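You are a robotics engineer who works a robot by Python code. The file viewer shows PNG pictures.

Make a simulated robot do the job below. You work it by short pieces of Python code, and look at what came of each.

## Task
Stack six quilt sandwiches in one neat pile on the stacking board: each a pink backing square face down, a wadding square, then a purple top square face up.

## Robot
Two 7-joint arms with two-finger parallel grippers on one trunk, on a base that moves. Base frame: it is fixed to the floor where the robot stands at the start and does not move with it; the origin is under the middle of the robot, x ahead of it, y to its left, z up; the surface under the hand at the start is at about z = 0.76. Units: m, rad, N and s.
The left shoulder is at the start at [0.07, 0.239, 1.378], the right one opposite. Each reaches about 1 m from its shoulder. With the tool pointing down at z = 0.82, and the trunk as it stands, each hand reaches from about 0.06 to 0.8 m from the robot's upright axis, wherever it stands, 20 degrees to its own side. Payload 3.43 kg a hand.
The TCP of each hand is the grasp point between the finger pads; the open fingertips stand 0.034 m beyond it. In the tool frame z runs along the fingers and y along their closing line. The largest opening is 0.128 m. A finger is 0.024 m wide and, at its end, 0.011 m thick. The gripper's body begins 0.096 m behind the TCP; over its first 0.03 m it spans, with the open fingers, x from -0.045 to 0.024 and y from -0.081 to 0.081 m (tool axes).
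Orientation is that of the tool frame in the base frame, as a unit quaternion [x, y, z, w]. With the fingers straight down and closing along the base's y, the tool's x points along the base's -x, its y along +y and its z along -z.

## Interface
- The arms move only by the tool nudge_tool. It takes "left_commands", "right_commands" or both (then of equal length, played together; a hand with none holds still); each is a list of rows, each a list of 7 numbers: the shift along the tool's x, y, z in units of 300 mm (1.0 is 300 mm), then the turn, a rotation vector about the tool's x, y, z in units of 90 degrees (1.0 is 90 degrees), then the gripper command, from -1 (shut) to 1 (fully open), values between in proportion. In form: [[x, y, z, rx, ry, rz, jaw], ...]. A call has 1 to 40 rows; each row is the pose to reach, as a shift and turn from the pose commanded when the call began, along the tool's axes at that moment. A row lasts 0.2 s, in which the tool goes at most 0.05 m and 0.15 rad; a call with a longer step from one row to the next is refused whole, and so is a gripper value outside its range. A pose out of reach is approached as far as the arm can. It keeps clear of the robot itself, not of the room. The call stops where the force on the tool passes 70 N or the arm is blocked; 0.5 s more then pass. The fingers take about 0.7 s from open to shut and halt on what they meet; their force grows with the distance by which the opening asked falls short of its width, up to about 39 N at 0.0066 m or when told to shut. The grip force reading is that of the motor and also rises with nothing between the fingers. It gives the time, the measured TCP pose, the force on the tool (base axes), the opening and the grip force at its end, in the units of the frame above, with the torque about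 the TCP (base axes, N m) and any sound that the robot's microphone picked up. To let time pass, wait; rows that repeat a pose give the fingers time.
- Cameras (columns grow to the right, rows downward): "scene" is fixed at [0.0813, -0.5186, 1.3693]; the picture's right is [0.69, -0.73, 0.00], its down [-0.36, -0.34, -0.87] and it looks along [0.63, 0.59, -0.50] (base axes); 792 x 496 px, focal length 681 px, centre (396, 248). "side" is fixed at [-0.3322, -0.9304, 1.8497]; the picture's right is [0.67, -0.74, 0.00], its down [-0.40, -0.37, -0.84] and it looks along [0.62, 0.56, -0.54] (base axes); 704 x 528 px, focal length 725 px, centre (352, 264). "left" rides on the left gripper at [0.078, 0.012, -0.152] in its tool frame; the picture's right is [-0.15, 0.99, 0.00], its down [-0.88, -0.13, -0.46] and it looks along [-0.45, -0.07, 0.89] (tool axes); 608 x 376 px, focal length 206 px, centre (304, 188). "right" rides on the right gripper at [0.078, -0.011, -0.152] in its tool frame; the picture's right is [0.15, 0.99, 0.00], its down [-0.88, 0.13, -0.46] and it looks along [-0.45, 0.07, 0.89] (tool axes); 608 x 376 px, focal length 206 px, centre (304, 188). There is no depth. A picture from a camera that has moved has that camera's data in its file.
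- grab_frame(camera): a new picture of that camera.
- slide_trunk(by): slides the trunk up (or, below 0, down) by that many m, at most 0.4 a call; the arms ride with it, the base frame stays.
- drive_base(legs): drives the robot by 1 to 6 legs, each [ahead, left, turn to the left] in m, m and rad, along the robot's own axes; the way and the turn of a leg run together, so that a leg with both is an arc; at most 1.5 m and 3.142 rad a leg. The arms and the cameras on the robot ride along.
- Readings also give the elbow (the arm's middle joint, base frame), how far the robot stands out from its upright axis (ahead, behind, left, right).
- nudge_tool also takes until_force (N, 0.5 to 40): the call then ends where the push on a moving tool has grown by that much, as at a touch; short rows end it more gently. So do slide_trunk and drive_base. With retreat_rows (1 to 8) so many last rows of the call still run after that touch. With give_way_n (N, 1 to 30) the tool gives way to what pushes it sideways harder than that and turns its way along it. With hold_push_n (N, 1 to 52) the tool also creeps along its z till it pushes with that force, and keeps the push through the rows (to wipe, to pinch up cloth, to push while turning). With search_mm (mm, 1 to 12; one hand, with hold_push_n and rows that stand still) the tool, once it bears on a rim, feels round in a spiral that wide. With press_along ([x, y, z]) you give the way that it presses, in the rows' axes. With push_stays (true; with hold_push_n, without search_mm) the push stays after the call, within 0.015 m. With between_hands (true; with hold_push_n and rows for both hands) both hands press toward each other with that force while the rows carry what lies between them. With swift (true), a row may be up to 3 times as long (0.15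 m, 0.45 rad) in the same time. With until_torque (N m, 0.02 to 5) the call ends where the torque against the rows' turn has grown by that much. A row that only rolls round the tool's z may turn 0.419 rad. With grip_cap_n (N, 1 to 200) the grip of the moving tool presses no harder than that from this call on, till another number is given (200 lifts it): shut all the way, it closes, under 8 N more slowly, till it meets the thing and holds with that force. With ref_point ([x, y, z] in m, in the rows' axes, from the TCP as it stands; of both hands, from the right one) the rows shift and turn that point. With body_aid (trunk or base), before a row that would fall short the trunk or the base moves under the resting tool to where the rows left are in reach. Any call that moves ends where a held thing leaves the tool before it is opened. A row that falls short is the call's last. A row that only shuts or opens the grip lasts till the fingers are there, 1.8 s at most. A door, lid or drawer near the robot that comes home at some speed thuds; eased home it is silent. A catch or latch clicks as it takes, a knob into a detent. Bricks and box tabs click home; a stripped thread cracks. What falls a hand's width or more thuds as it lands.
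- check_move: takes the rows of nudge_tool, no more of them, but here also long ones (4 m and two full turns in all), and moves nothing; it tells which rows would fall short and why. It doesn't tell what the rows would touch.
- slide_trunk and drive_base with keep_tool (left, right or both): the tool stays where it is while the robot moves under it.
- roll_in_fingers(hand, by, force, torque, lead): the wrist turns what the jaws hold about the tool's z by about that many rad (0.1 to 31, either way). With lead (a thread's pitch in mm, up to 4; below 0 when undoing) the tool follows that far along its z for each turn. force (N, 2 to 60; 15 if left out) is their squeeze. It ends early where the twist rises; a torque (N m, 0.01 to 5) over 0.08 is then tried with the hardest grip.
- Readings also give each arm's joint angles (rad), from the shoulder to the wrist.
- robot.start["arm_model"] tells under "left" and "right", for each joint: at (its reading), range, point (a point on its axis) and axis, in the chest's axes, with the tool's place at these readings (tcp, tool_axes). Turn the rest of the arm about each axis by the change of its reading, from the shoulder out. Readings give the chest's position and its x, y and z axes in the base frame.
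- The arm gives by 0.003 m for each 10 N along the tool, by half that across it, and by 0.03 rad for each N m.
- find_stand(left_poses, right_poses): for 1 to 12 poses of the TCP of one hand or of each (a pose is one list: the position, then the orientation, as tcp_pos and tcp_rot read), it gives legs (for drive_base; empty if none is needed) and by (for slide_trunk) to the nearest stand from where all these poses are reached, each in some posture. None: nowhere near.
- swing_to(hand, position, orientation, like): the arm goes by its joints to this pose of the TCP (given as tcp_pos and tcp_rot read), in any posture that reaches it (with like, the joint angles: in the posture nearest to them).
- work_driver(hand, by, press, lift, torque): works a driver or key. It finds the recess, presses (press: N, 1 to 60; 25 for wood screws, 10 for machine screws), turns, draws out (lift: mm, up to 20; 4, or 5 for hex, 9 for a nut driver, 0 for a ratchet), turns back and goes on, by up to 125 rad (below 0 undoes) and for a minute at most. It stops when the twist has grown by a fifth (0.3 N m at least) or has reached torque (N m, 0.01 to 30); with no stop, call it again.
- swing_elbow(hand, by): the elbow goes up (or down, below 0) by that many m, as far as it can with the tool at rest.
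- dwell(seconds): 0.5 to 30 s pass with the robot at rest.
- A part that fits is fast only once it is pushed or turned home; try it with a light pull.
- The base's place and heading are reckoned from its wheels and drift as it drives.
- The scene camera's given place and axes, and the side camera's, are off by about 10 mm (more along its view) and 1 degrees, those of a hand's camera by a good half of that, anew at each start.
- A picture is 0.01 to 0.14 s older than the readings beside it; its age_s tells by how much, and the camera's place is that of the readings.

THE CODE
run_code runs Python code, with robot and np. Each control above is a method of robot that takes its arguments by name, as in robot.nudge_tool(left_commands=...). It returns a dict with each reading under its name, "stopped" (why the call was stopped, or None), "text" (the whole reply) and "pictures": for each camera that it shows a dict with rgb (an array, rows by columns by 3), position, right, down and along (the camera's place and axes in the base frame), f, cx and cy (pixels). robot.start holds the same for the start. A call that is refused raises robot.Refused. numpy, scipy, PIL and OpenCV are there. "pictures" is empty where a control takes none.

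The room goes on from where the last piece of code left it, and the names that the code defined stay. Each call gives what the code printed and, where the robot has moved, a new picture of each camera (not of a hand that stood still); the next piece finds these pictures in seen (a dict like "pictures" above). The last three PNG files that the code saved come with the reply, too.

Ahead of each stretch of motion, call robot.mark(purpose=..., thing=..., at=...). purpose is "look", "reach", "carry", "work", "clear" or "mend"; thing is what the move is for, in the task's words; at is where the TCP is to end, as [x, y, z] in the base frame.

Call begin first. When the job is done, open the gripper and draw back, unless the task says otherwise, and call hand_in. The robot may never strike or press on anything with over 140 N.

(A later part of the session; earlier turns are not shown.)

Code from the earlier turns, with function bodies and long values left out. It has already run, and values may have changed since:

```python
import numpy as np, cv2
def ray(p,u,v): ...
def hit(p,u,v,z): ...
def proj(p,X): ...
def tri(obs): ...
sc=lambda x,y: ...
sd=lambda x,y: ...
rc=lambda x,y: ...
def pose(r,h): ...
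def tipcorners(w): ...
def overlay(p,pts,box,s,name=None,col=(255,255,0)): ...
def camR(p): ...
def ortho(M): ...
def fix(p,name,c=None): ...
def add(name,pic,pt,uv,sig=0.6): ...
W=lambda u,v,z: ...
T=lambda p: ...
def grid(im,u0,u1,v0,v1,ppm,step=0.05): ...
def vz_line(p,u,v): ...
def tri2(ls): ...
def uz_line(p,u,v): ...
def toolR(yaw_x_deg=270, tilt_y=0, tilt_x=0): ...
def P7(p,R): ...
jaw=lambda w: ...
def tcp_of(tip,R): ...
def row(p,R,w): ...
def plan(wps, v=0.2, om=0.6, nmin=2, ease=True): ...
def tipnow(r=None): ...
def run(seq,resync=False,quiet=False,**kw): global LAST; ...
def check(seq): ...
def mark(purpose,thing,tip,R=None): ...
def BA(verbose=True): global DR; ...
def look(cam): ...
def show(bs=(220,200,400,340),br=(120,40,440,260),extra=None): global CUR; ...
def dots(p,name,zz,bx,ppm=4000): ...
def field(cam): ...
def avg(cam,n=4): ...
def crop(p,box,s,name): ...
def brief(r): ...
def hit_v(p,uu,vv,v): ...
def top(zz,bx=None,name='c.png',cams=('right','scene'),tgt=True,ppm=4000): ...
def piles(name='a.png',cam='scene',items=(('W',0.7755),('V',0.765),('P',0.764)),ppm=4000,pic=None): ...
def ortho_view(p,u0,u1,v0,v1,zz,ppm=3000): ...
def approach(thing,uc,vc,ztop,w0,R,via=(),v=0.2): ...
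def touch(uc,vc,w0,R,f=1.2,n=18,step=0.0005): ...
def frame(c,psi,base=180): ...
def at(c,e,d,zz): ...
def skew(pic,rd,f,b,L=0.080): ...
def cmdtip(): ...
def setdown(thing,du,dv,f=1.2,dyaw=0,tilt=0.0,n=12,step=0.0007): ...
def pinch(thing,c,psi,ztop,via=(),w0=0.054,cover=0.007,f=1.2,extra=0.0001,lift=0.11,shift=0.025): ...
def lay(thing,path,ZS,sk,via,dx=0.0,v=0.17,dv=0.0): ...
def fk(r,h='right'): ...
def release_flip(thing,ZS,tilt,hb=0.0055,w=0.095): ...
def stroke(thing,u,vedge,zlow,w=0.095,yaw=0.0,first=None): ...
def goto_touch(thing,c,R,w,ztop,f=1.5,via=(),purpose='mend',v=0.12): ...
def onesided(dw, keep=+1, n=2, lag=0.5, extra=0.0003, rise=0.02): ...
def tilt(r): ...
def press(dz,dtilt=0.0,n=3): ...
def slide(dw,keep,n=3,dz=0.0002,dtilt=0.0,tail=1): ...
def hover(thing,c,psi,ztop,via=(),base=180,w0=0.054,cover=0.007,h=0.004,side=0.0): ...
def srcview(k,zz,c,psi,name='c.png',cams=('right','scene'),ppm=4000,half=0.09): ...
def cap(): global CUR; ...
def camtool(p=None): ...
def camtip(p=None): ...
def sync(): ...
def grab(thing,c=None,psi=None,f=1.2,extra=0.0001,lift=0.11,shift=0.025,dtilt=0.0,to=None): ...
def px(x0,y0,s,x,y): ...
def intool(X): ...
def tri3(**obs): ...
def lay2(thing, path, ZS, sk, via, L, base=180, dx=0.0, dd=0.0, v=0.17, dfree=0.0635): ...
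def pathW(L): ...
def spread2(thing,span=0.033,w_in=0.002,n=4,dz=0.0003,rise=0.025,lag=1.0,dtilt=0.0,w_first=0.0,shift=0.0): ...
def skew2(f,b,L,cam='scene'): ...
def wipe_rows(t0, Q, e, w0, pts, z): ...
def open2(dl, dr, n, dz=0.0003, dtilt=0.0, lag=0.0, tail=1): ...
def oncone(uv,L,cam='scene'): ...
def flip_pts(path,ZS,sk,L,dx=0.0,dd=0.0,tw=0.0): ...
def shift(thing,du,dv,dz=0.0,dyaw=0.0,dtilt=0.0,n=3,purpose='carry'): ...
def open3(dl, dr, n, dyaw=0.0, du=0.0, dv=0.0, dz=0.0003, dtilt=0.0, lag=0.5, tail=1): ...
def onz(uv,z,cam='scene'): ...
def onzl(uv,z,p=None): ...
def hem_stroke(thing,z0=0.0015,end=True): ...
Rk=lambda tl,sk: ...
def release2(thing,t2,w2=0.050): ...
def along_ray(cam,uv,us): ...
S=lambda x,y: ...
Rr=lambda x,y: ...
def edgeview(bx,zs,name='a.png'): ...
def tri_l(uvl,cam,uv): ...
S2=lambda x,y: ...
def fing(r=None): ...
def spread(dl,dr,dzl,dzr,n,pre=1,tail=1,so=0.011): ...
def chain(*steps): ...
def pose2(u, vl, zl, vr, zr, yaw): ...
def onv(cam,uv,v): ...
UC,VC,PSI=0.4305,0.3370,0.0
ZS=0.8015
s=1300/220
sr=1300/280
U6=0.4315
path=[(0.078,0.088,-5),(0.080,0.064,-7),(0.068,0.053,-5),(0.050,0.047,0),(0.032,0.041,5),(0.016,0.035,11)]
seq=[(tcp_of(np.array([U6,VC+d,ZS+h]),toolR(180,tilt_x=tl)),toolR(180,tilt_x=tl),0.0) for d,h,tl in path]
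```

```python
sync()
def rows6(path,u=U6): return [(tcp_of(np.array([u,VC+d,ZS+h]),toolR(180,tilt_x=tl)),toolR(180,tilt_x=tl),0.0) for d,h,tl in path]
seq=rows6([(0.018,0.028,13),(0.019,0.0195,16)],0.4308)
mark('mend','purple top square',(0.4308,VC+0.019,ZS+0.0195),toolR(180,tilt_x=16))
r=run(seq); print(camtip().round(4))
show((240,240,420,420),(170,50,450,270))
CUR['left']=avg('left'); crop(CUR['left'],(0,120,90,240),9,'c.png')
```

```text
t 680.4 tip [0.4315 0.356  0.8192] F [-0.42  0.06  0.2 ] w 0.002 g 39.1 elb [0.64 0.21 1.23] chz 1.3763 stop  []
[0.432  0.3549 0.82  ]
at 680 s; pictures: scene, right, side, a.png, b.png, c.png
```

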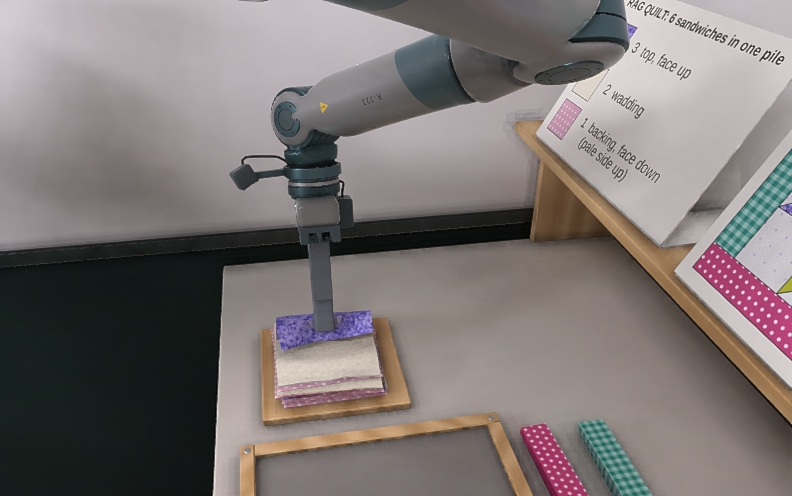

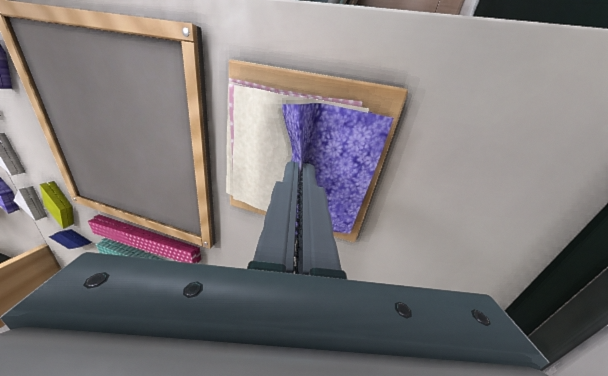

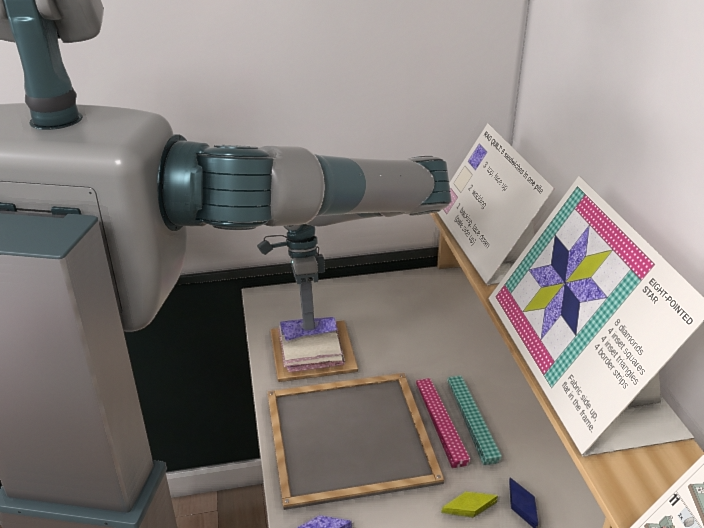

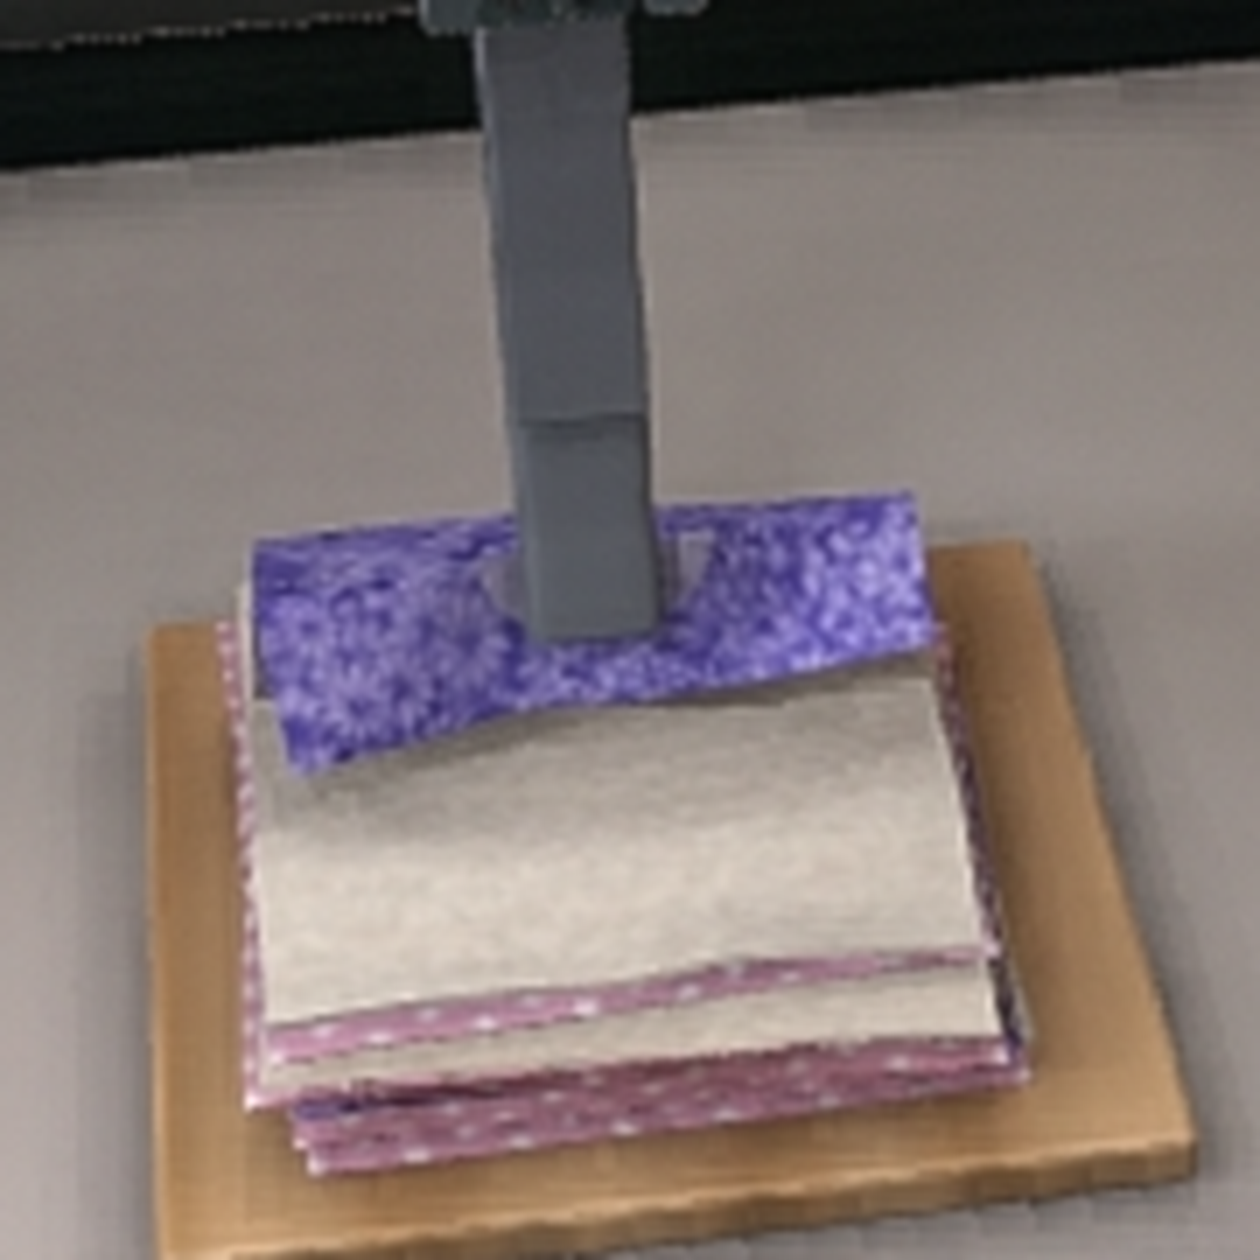

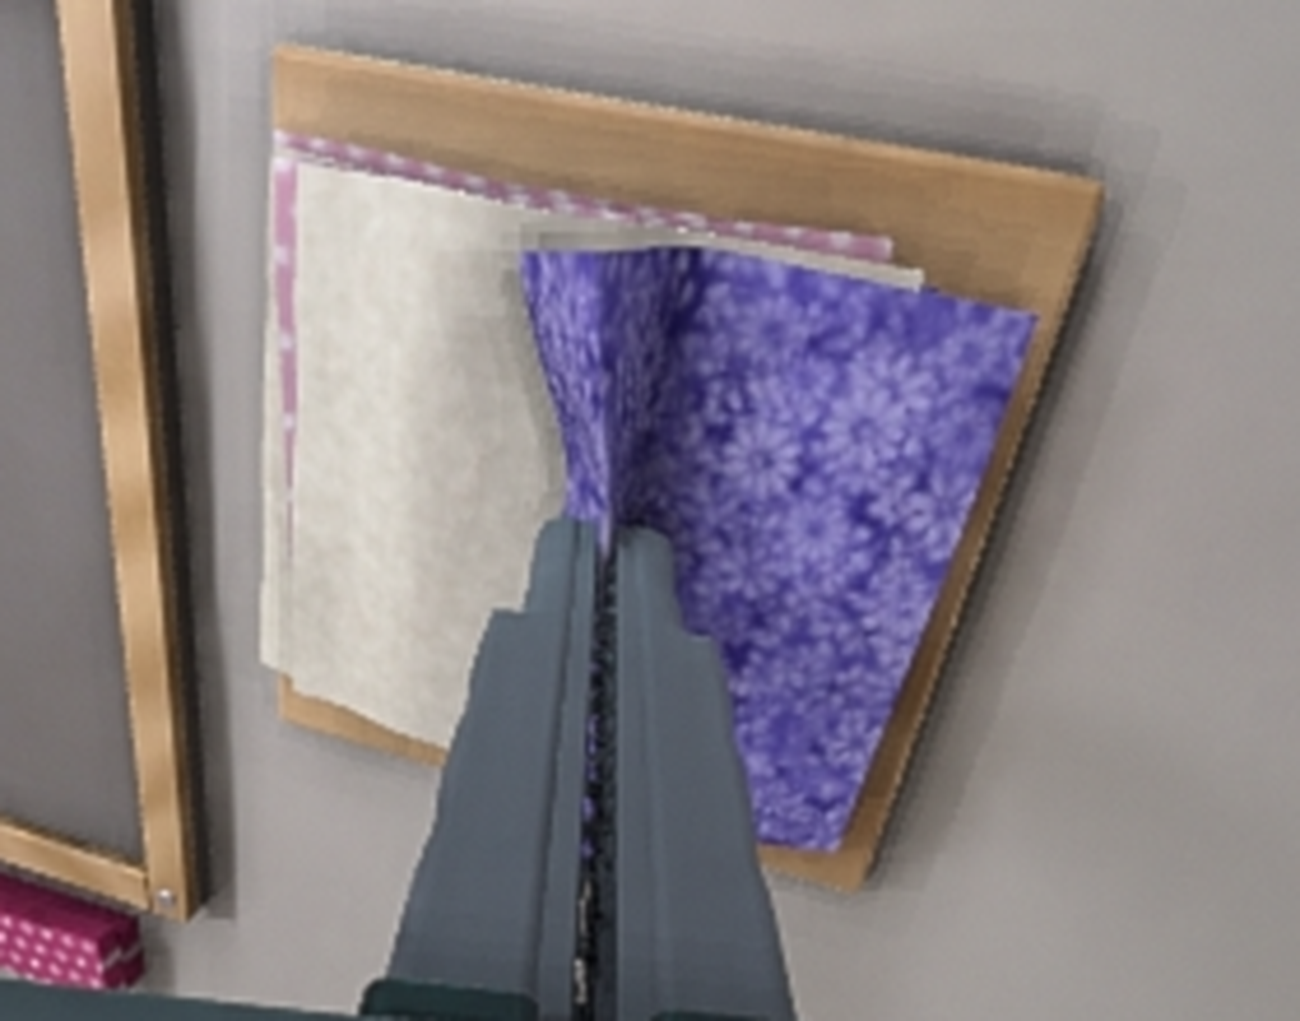

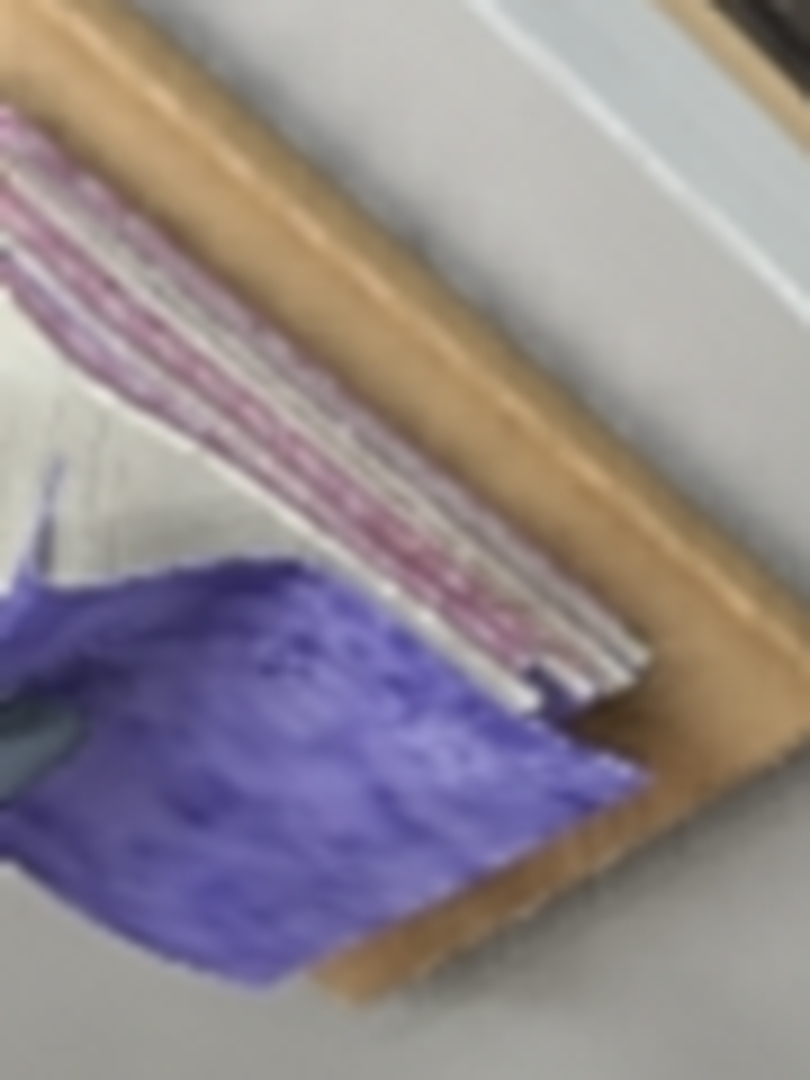

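```python
sync()
seq=rows6([(0.013,0.019,18),(0.006,0.0195,20.5),(-0.002,0.020,23)],0.4300)
mark('carry','purple top square',(0.43,VC-0.002,ZS+0.020),toolR(180,tilt_x=23))
r=run(seq); print(camtip().round(4))
show((240,260,420,420),(170,50,450,270))
CUR['left']=avg('left'); crop(CUR['left'],(0,120,90,240),9,'c.png')
```

```text
t 681.4 tip [0.4299 0.3386 0.8216] F [0.06 1.42 0.4 ] w 0.002 g 39.1 elb [0.63 0.22 1.23] chz 1.3763 stop  []
[0.4306 0.3371 0.8218]
at 681 s; pictures: scene, right, side, a.png, b.png, c.png
```

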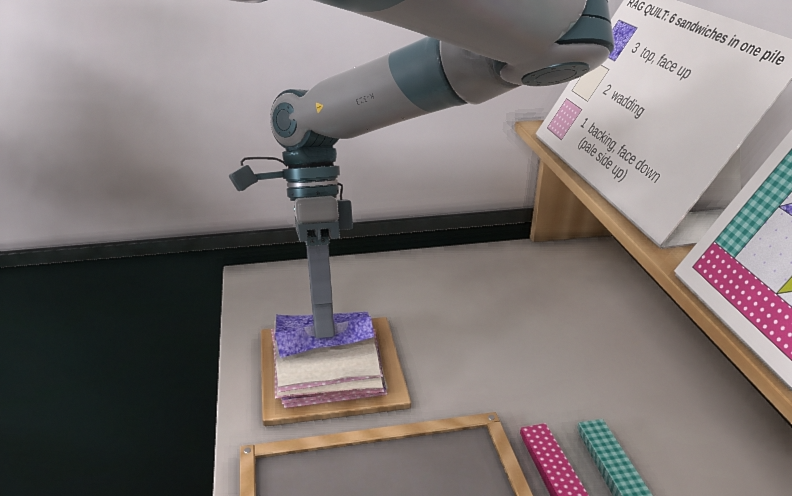

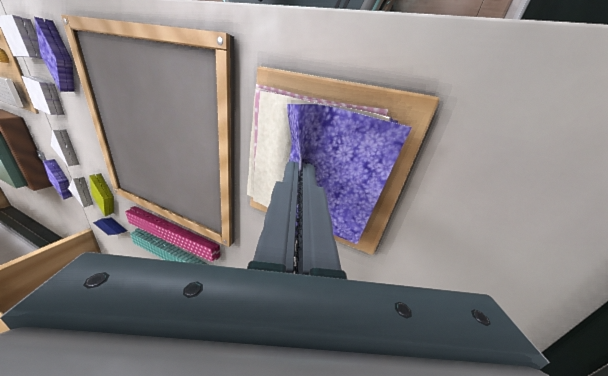

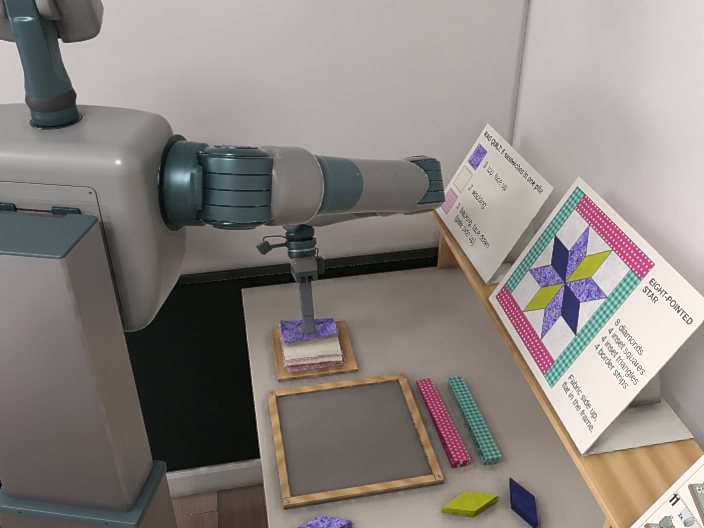

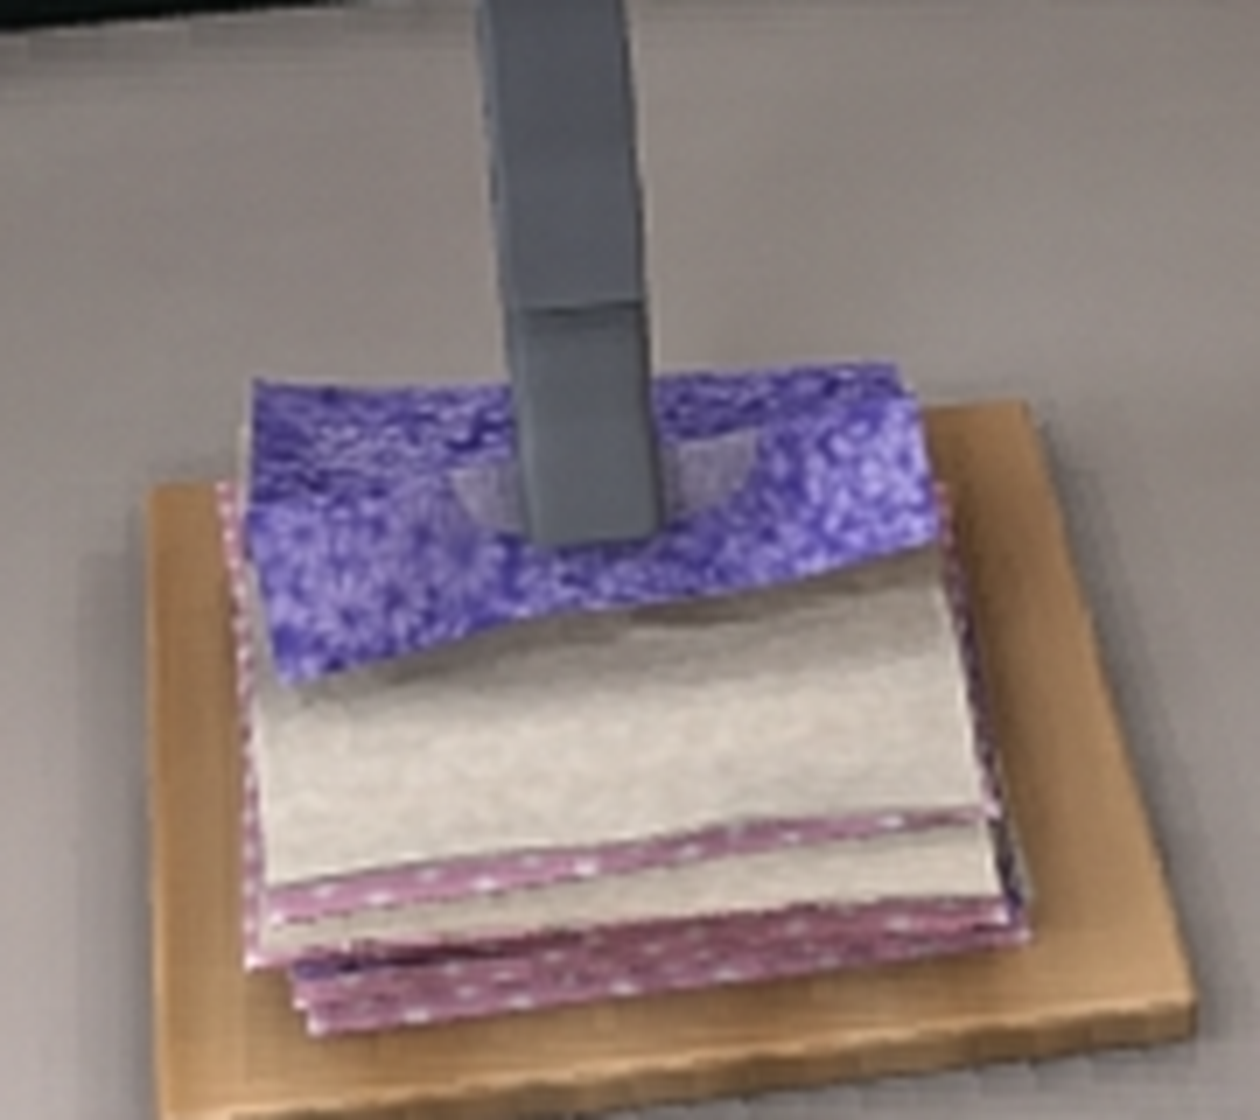

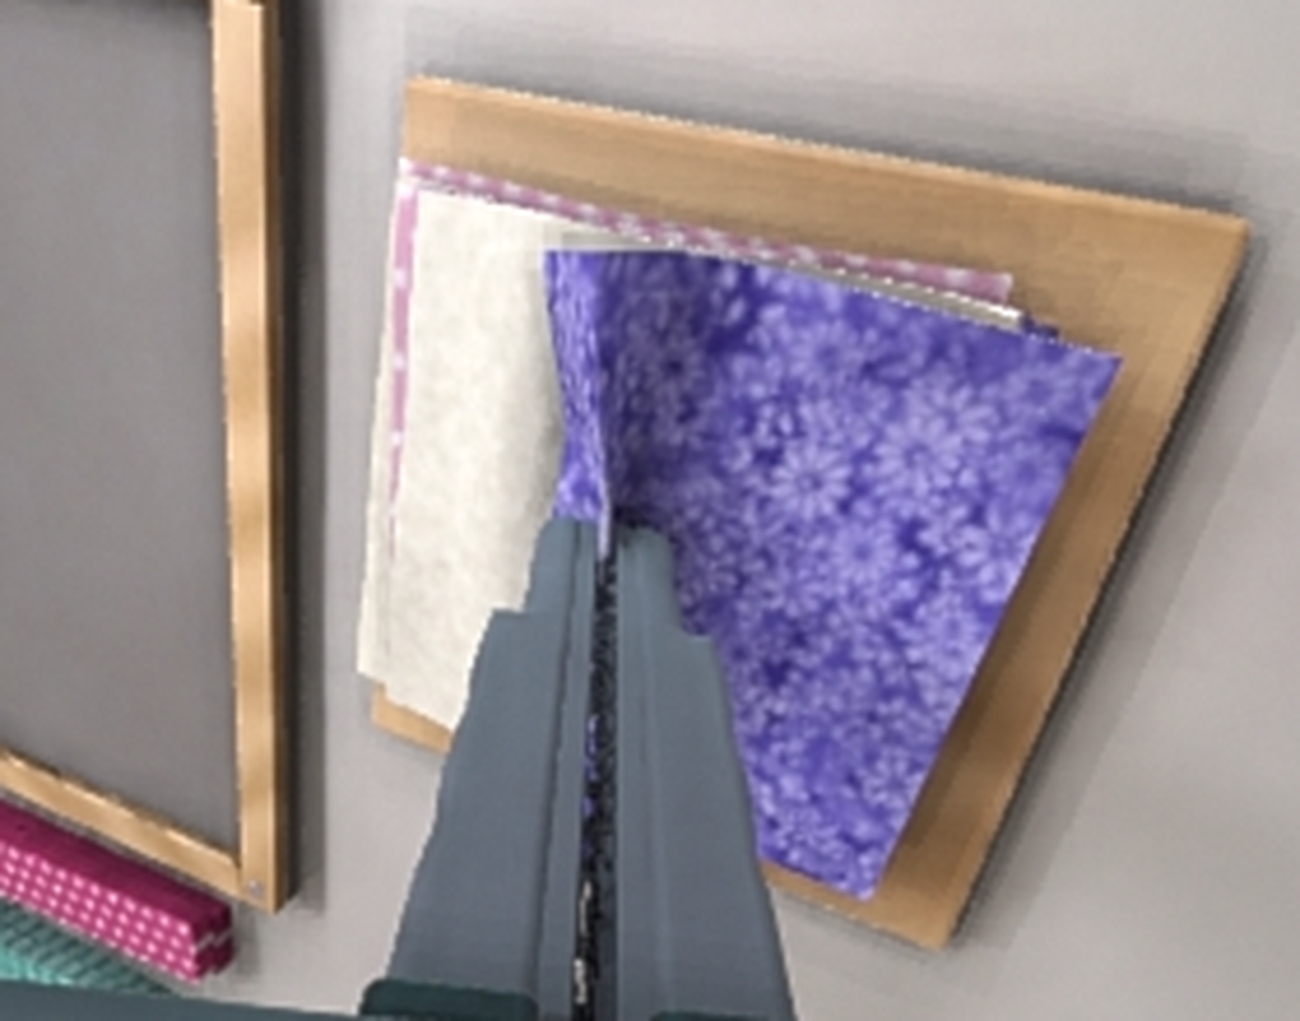

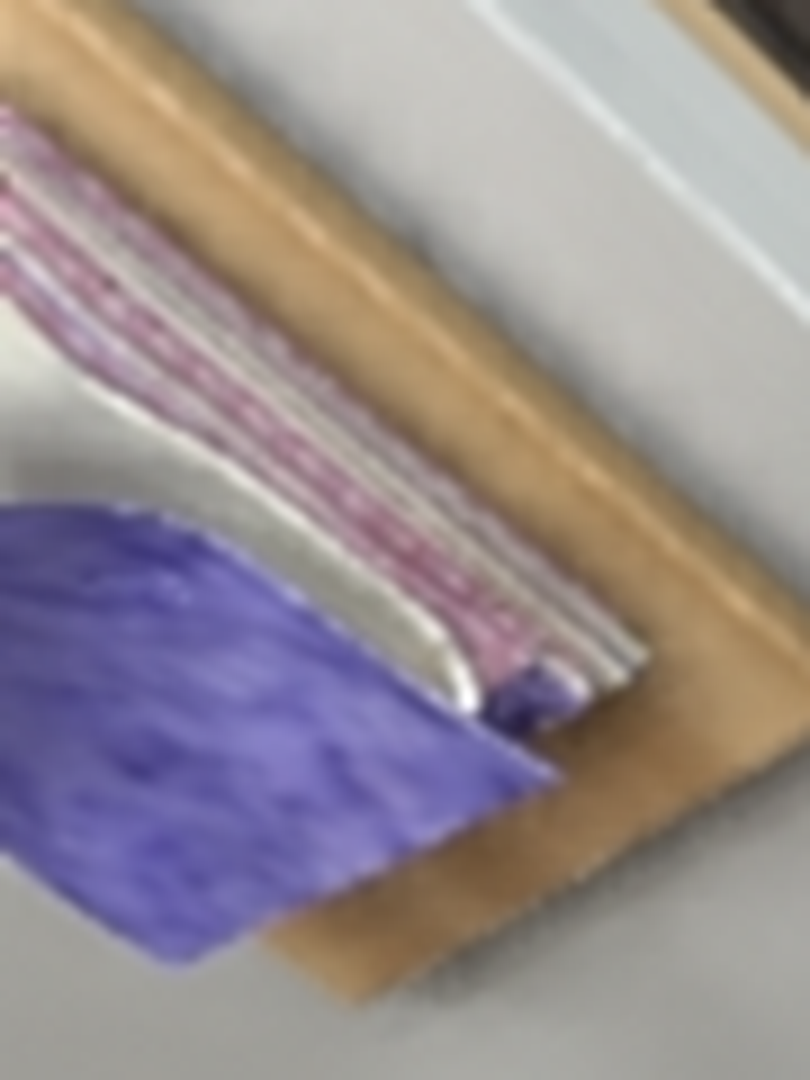

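```python
print('purple FL'); tri3(left=px(0,120,9,565,775),right=px(170,50,sr,1122,357),scene=px(240,260,7,255,380))
print('purple RL'); tri3(left=px(0,120,9,180,968),right=px(170,50,sr,872,900),scene=px(240,260,7,895,362))
print('wadding FL'); tri3(left=px(0,120,9,478,708),right=px(170,50,sr,1020,315),scene=px(240,260,7,238,425))
print('hem FR'); tri3(scene=px(240,260,7,280,688),right=px(170,50,sr,545,253))
print('wadding FR'); tri3(scene=px(240,260,7,268,888),right=px(170,50,sr,420,192))
```

```text
purple FL
table [0.3712 0.4159 0.8031] tool [ 0.059   0.0801 -0.014 ] [array([-0.8, -0.3]), array([ 2.4, -0.9]), array([0.6, 0.3])]
purple RL
table [0.4962 0.4082 0.7991] tool [-0.0659  0.074  -0.007 ] [array([-0.5, -0.4]), array([ 0.9, -0.5]), array([ 0.5, -0.5])]
wadding FL
table [0.3677 0.3984 0.8057] tool [ 0.0626  0.063  -0.0095] [array([-0.9, -0.4]), array([ 2.3, -1.2]), array([0.8, 0.2])]
hem FR
table [0.3733 0.3123 0.8117] tool [ 0.0574 -0.0185  0.019 ] [array([ 1.2, -0.3]), array([ 0.1, -1.9])]
wadding FR
table [0.3687 0.2756 0.7984] tool [ 0.0622 -0.0469  0.0456] [array([ 1.1, -0.2]), array([ 0. , -1.5])]
at 681 s; pictures: none, as the robot has not moved
```

```python
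sync()
def rows7(path): return [(tcp_of(np.array([u,v_,ZS+h]),toolR(yw,tilt_x=tl)),toolR(yw,tilt_x=tl),0.0) for u,v_,h,tl,yw in path]
seq=rows7([(0.4303,0.332,0.0195,23.5,181),(0.4303,0.327,0.019,24,182),(0.4303,0.3225,0.0185,24,182.7)])
mark('carry','purple top square',(0.4303,0.3225,ZS+0.0185),toolR(182.7,tilt_x=24))
r=run(seq); print(camtip().round(4))
show((240,260,420,420),(170,50,450,270))
CUR['left']=avg('left'); crop(CUR['left'],(0,120,90,240),9,'c.png')
```

```text
t 682.5 tip [0.4298 0.3227 0.8182] F [-0.42 -0.44 -0.2 ] w 0.002 g 39.7 elb [0.63 0.21 1.23] chz 1.3763 stop  []
[0.4293 0.3203 0.8194]
at 682 s; pictures: scene, right, side, a.png, b.png, c.png
```

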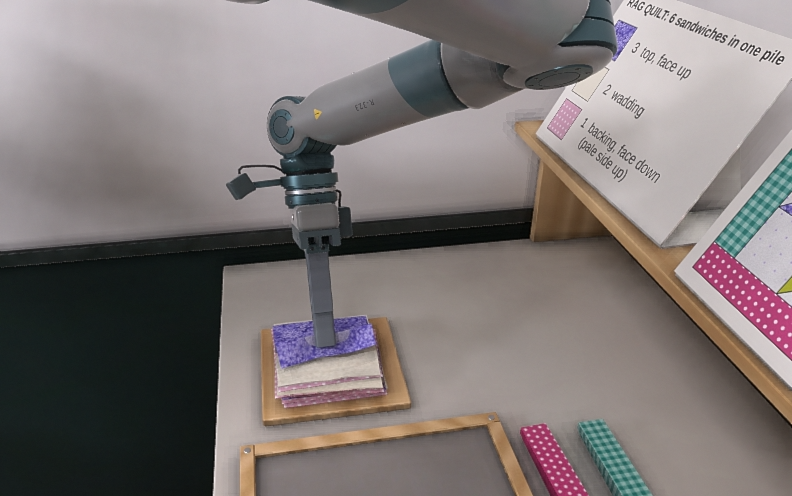

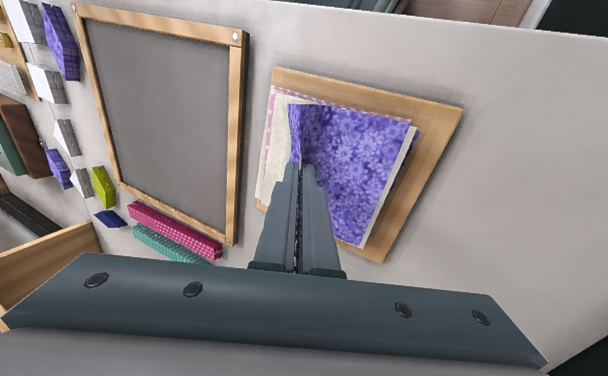

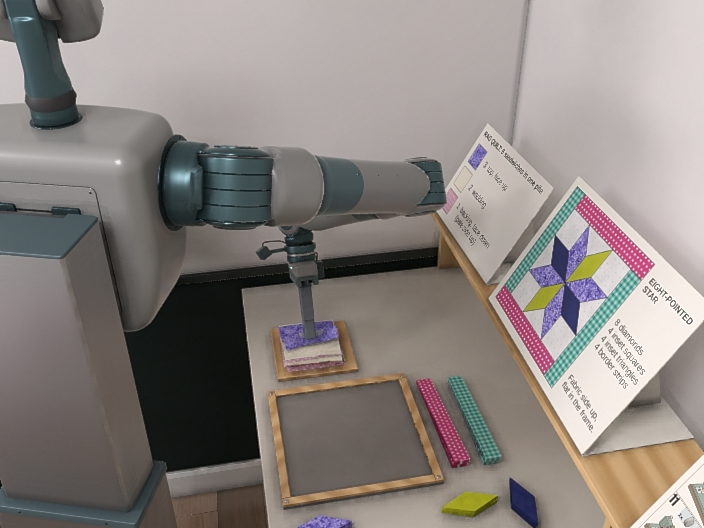

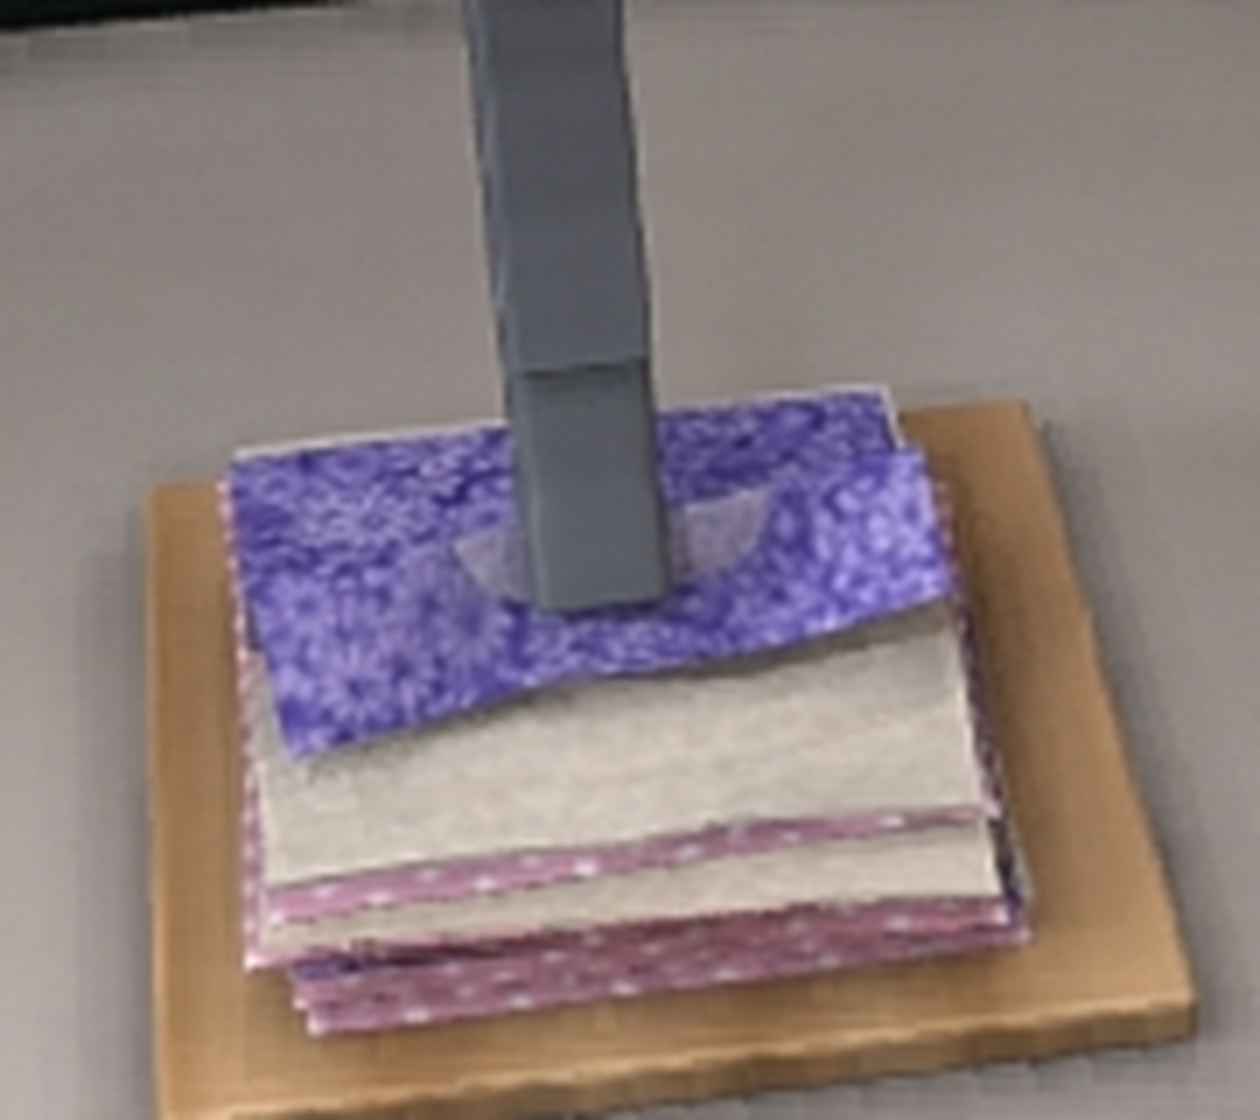

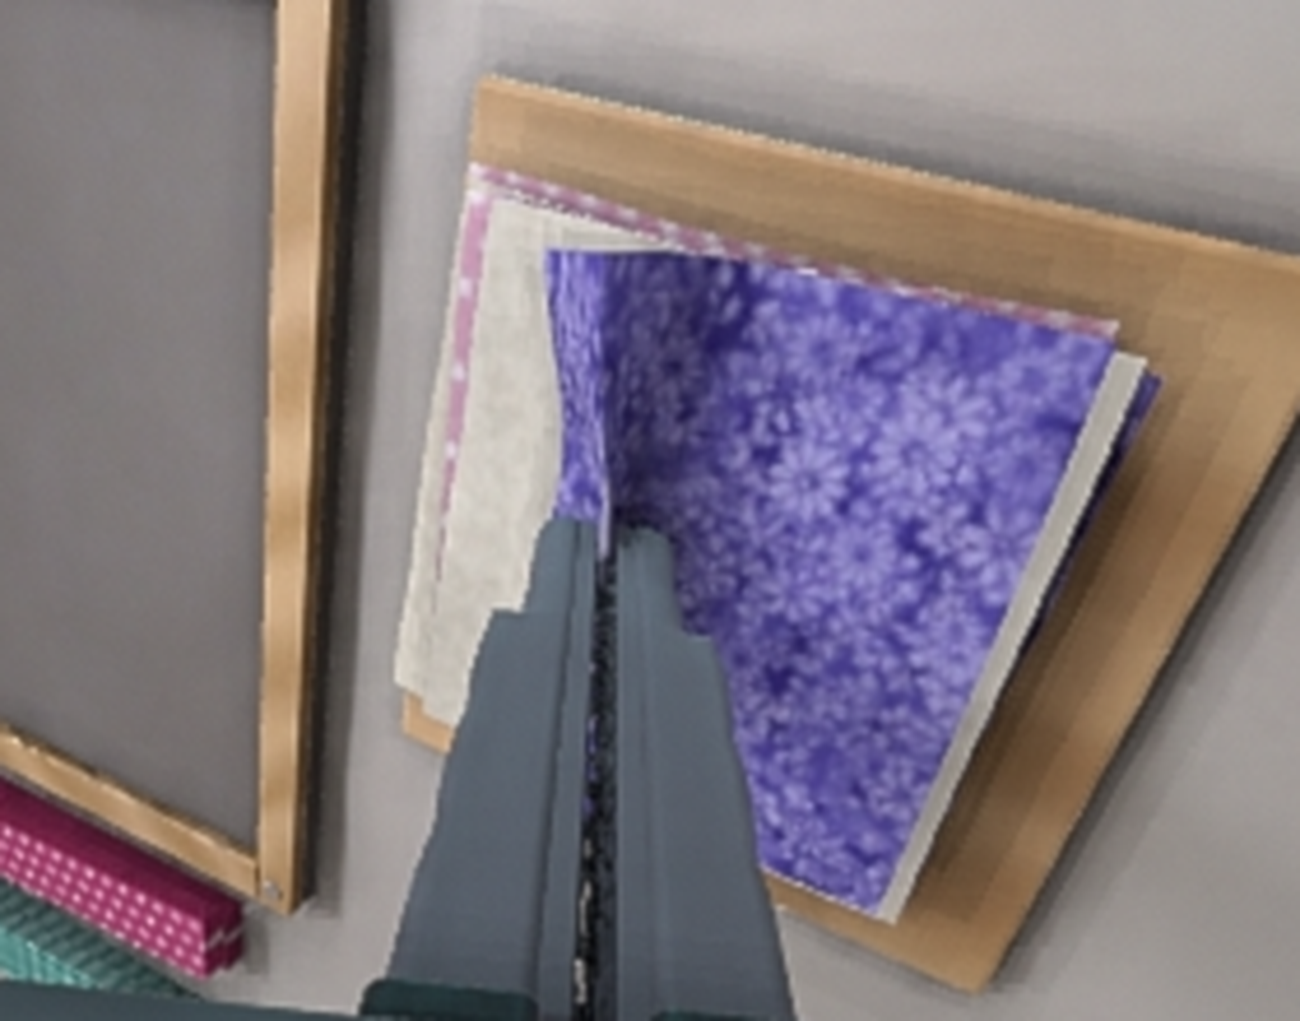

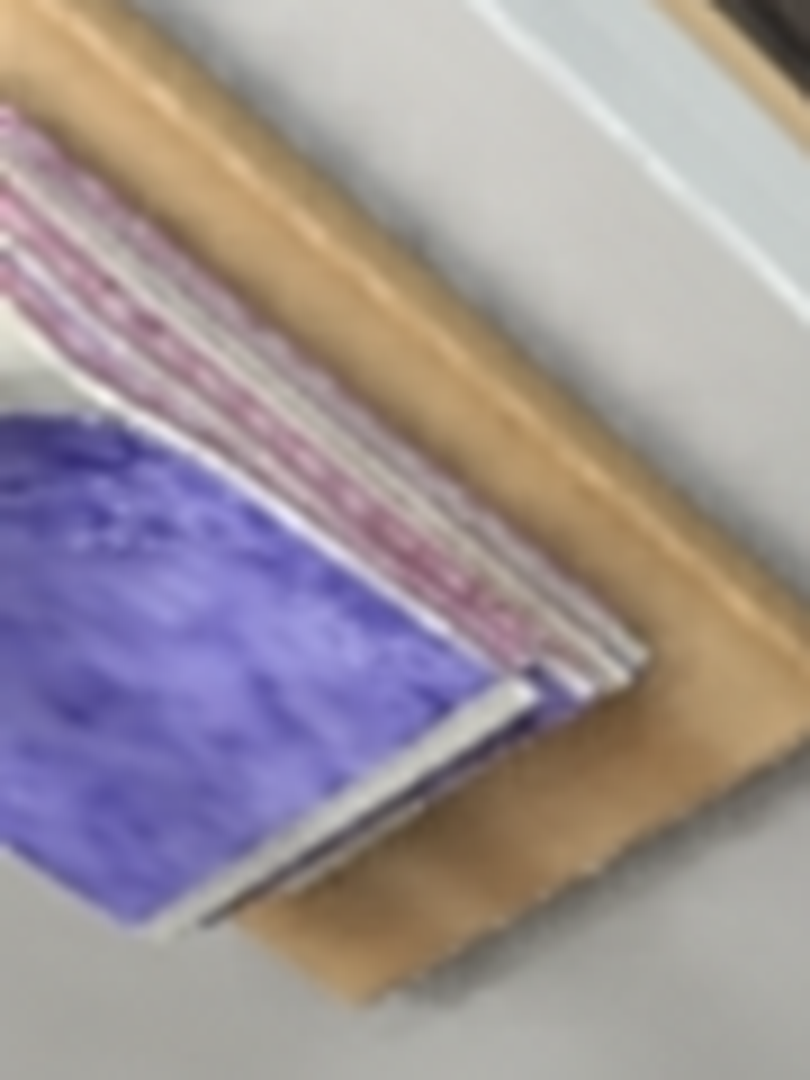

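```python
sync()
seq=rows7([(0.4298,0.3222,0.0135,21,182.7),(0.4298,0.3223,0.0100,15,182.5),(0.4298,0.3216,0.0074,8,182.2),(0.4298,0.3203,0.0052,1,182)])
mark('carry','purple top square',(0.4298,0.3203,ZS+0.0052),toolR(182,tilt_x=1))
r=run(seq); fing()
show((240,280,420,420),(170,50,450,270))
CUR['left']=avg('left'); crop(CUR['left'],(0,120,90,240),9,'c.png')
```

```text
t 683.9 tip [0.4306 0.3202 0.806 ] F [-0.16  0.88  0.4 ] w 0.002 g 39.1 elb [0.67 0.14 1.23] chz 1.3763 stop  []
+y [0.4299 0.3274 0.8049] -y [0.4304 0.3144 0.805 ] tilt (np.float64(0.76), np.float64(-0.12)) F [ 0.13  0.88 -0.41] M [ 0.044 -0.007 -0.04 ]
at 684 s; pictures: scene, right, side, a.png, b.png, c.png
```

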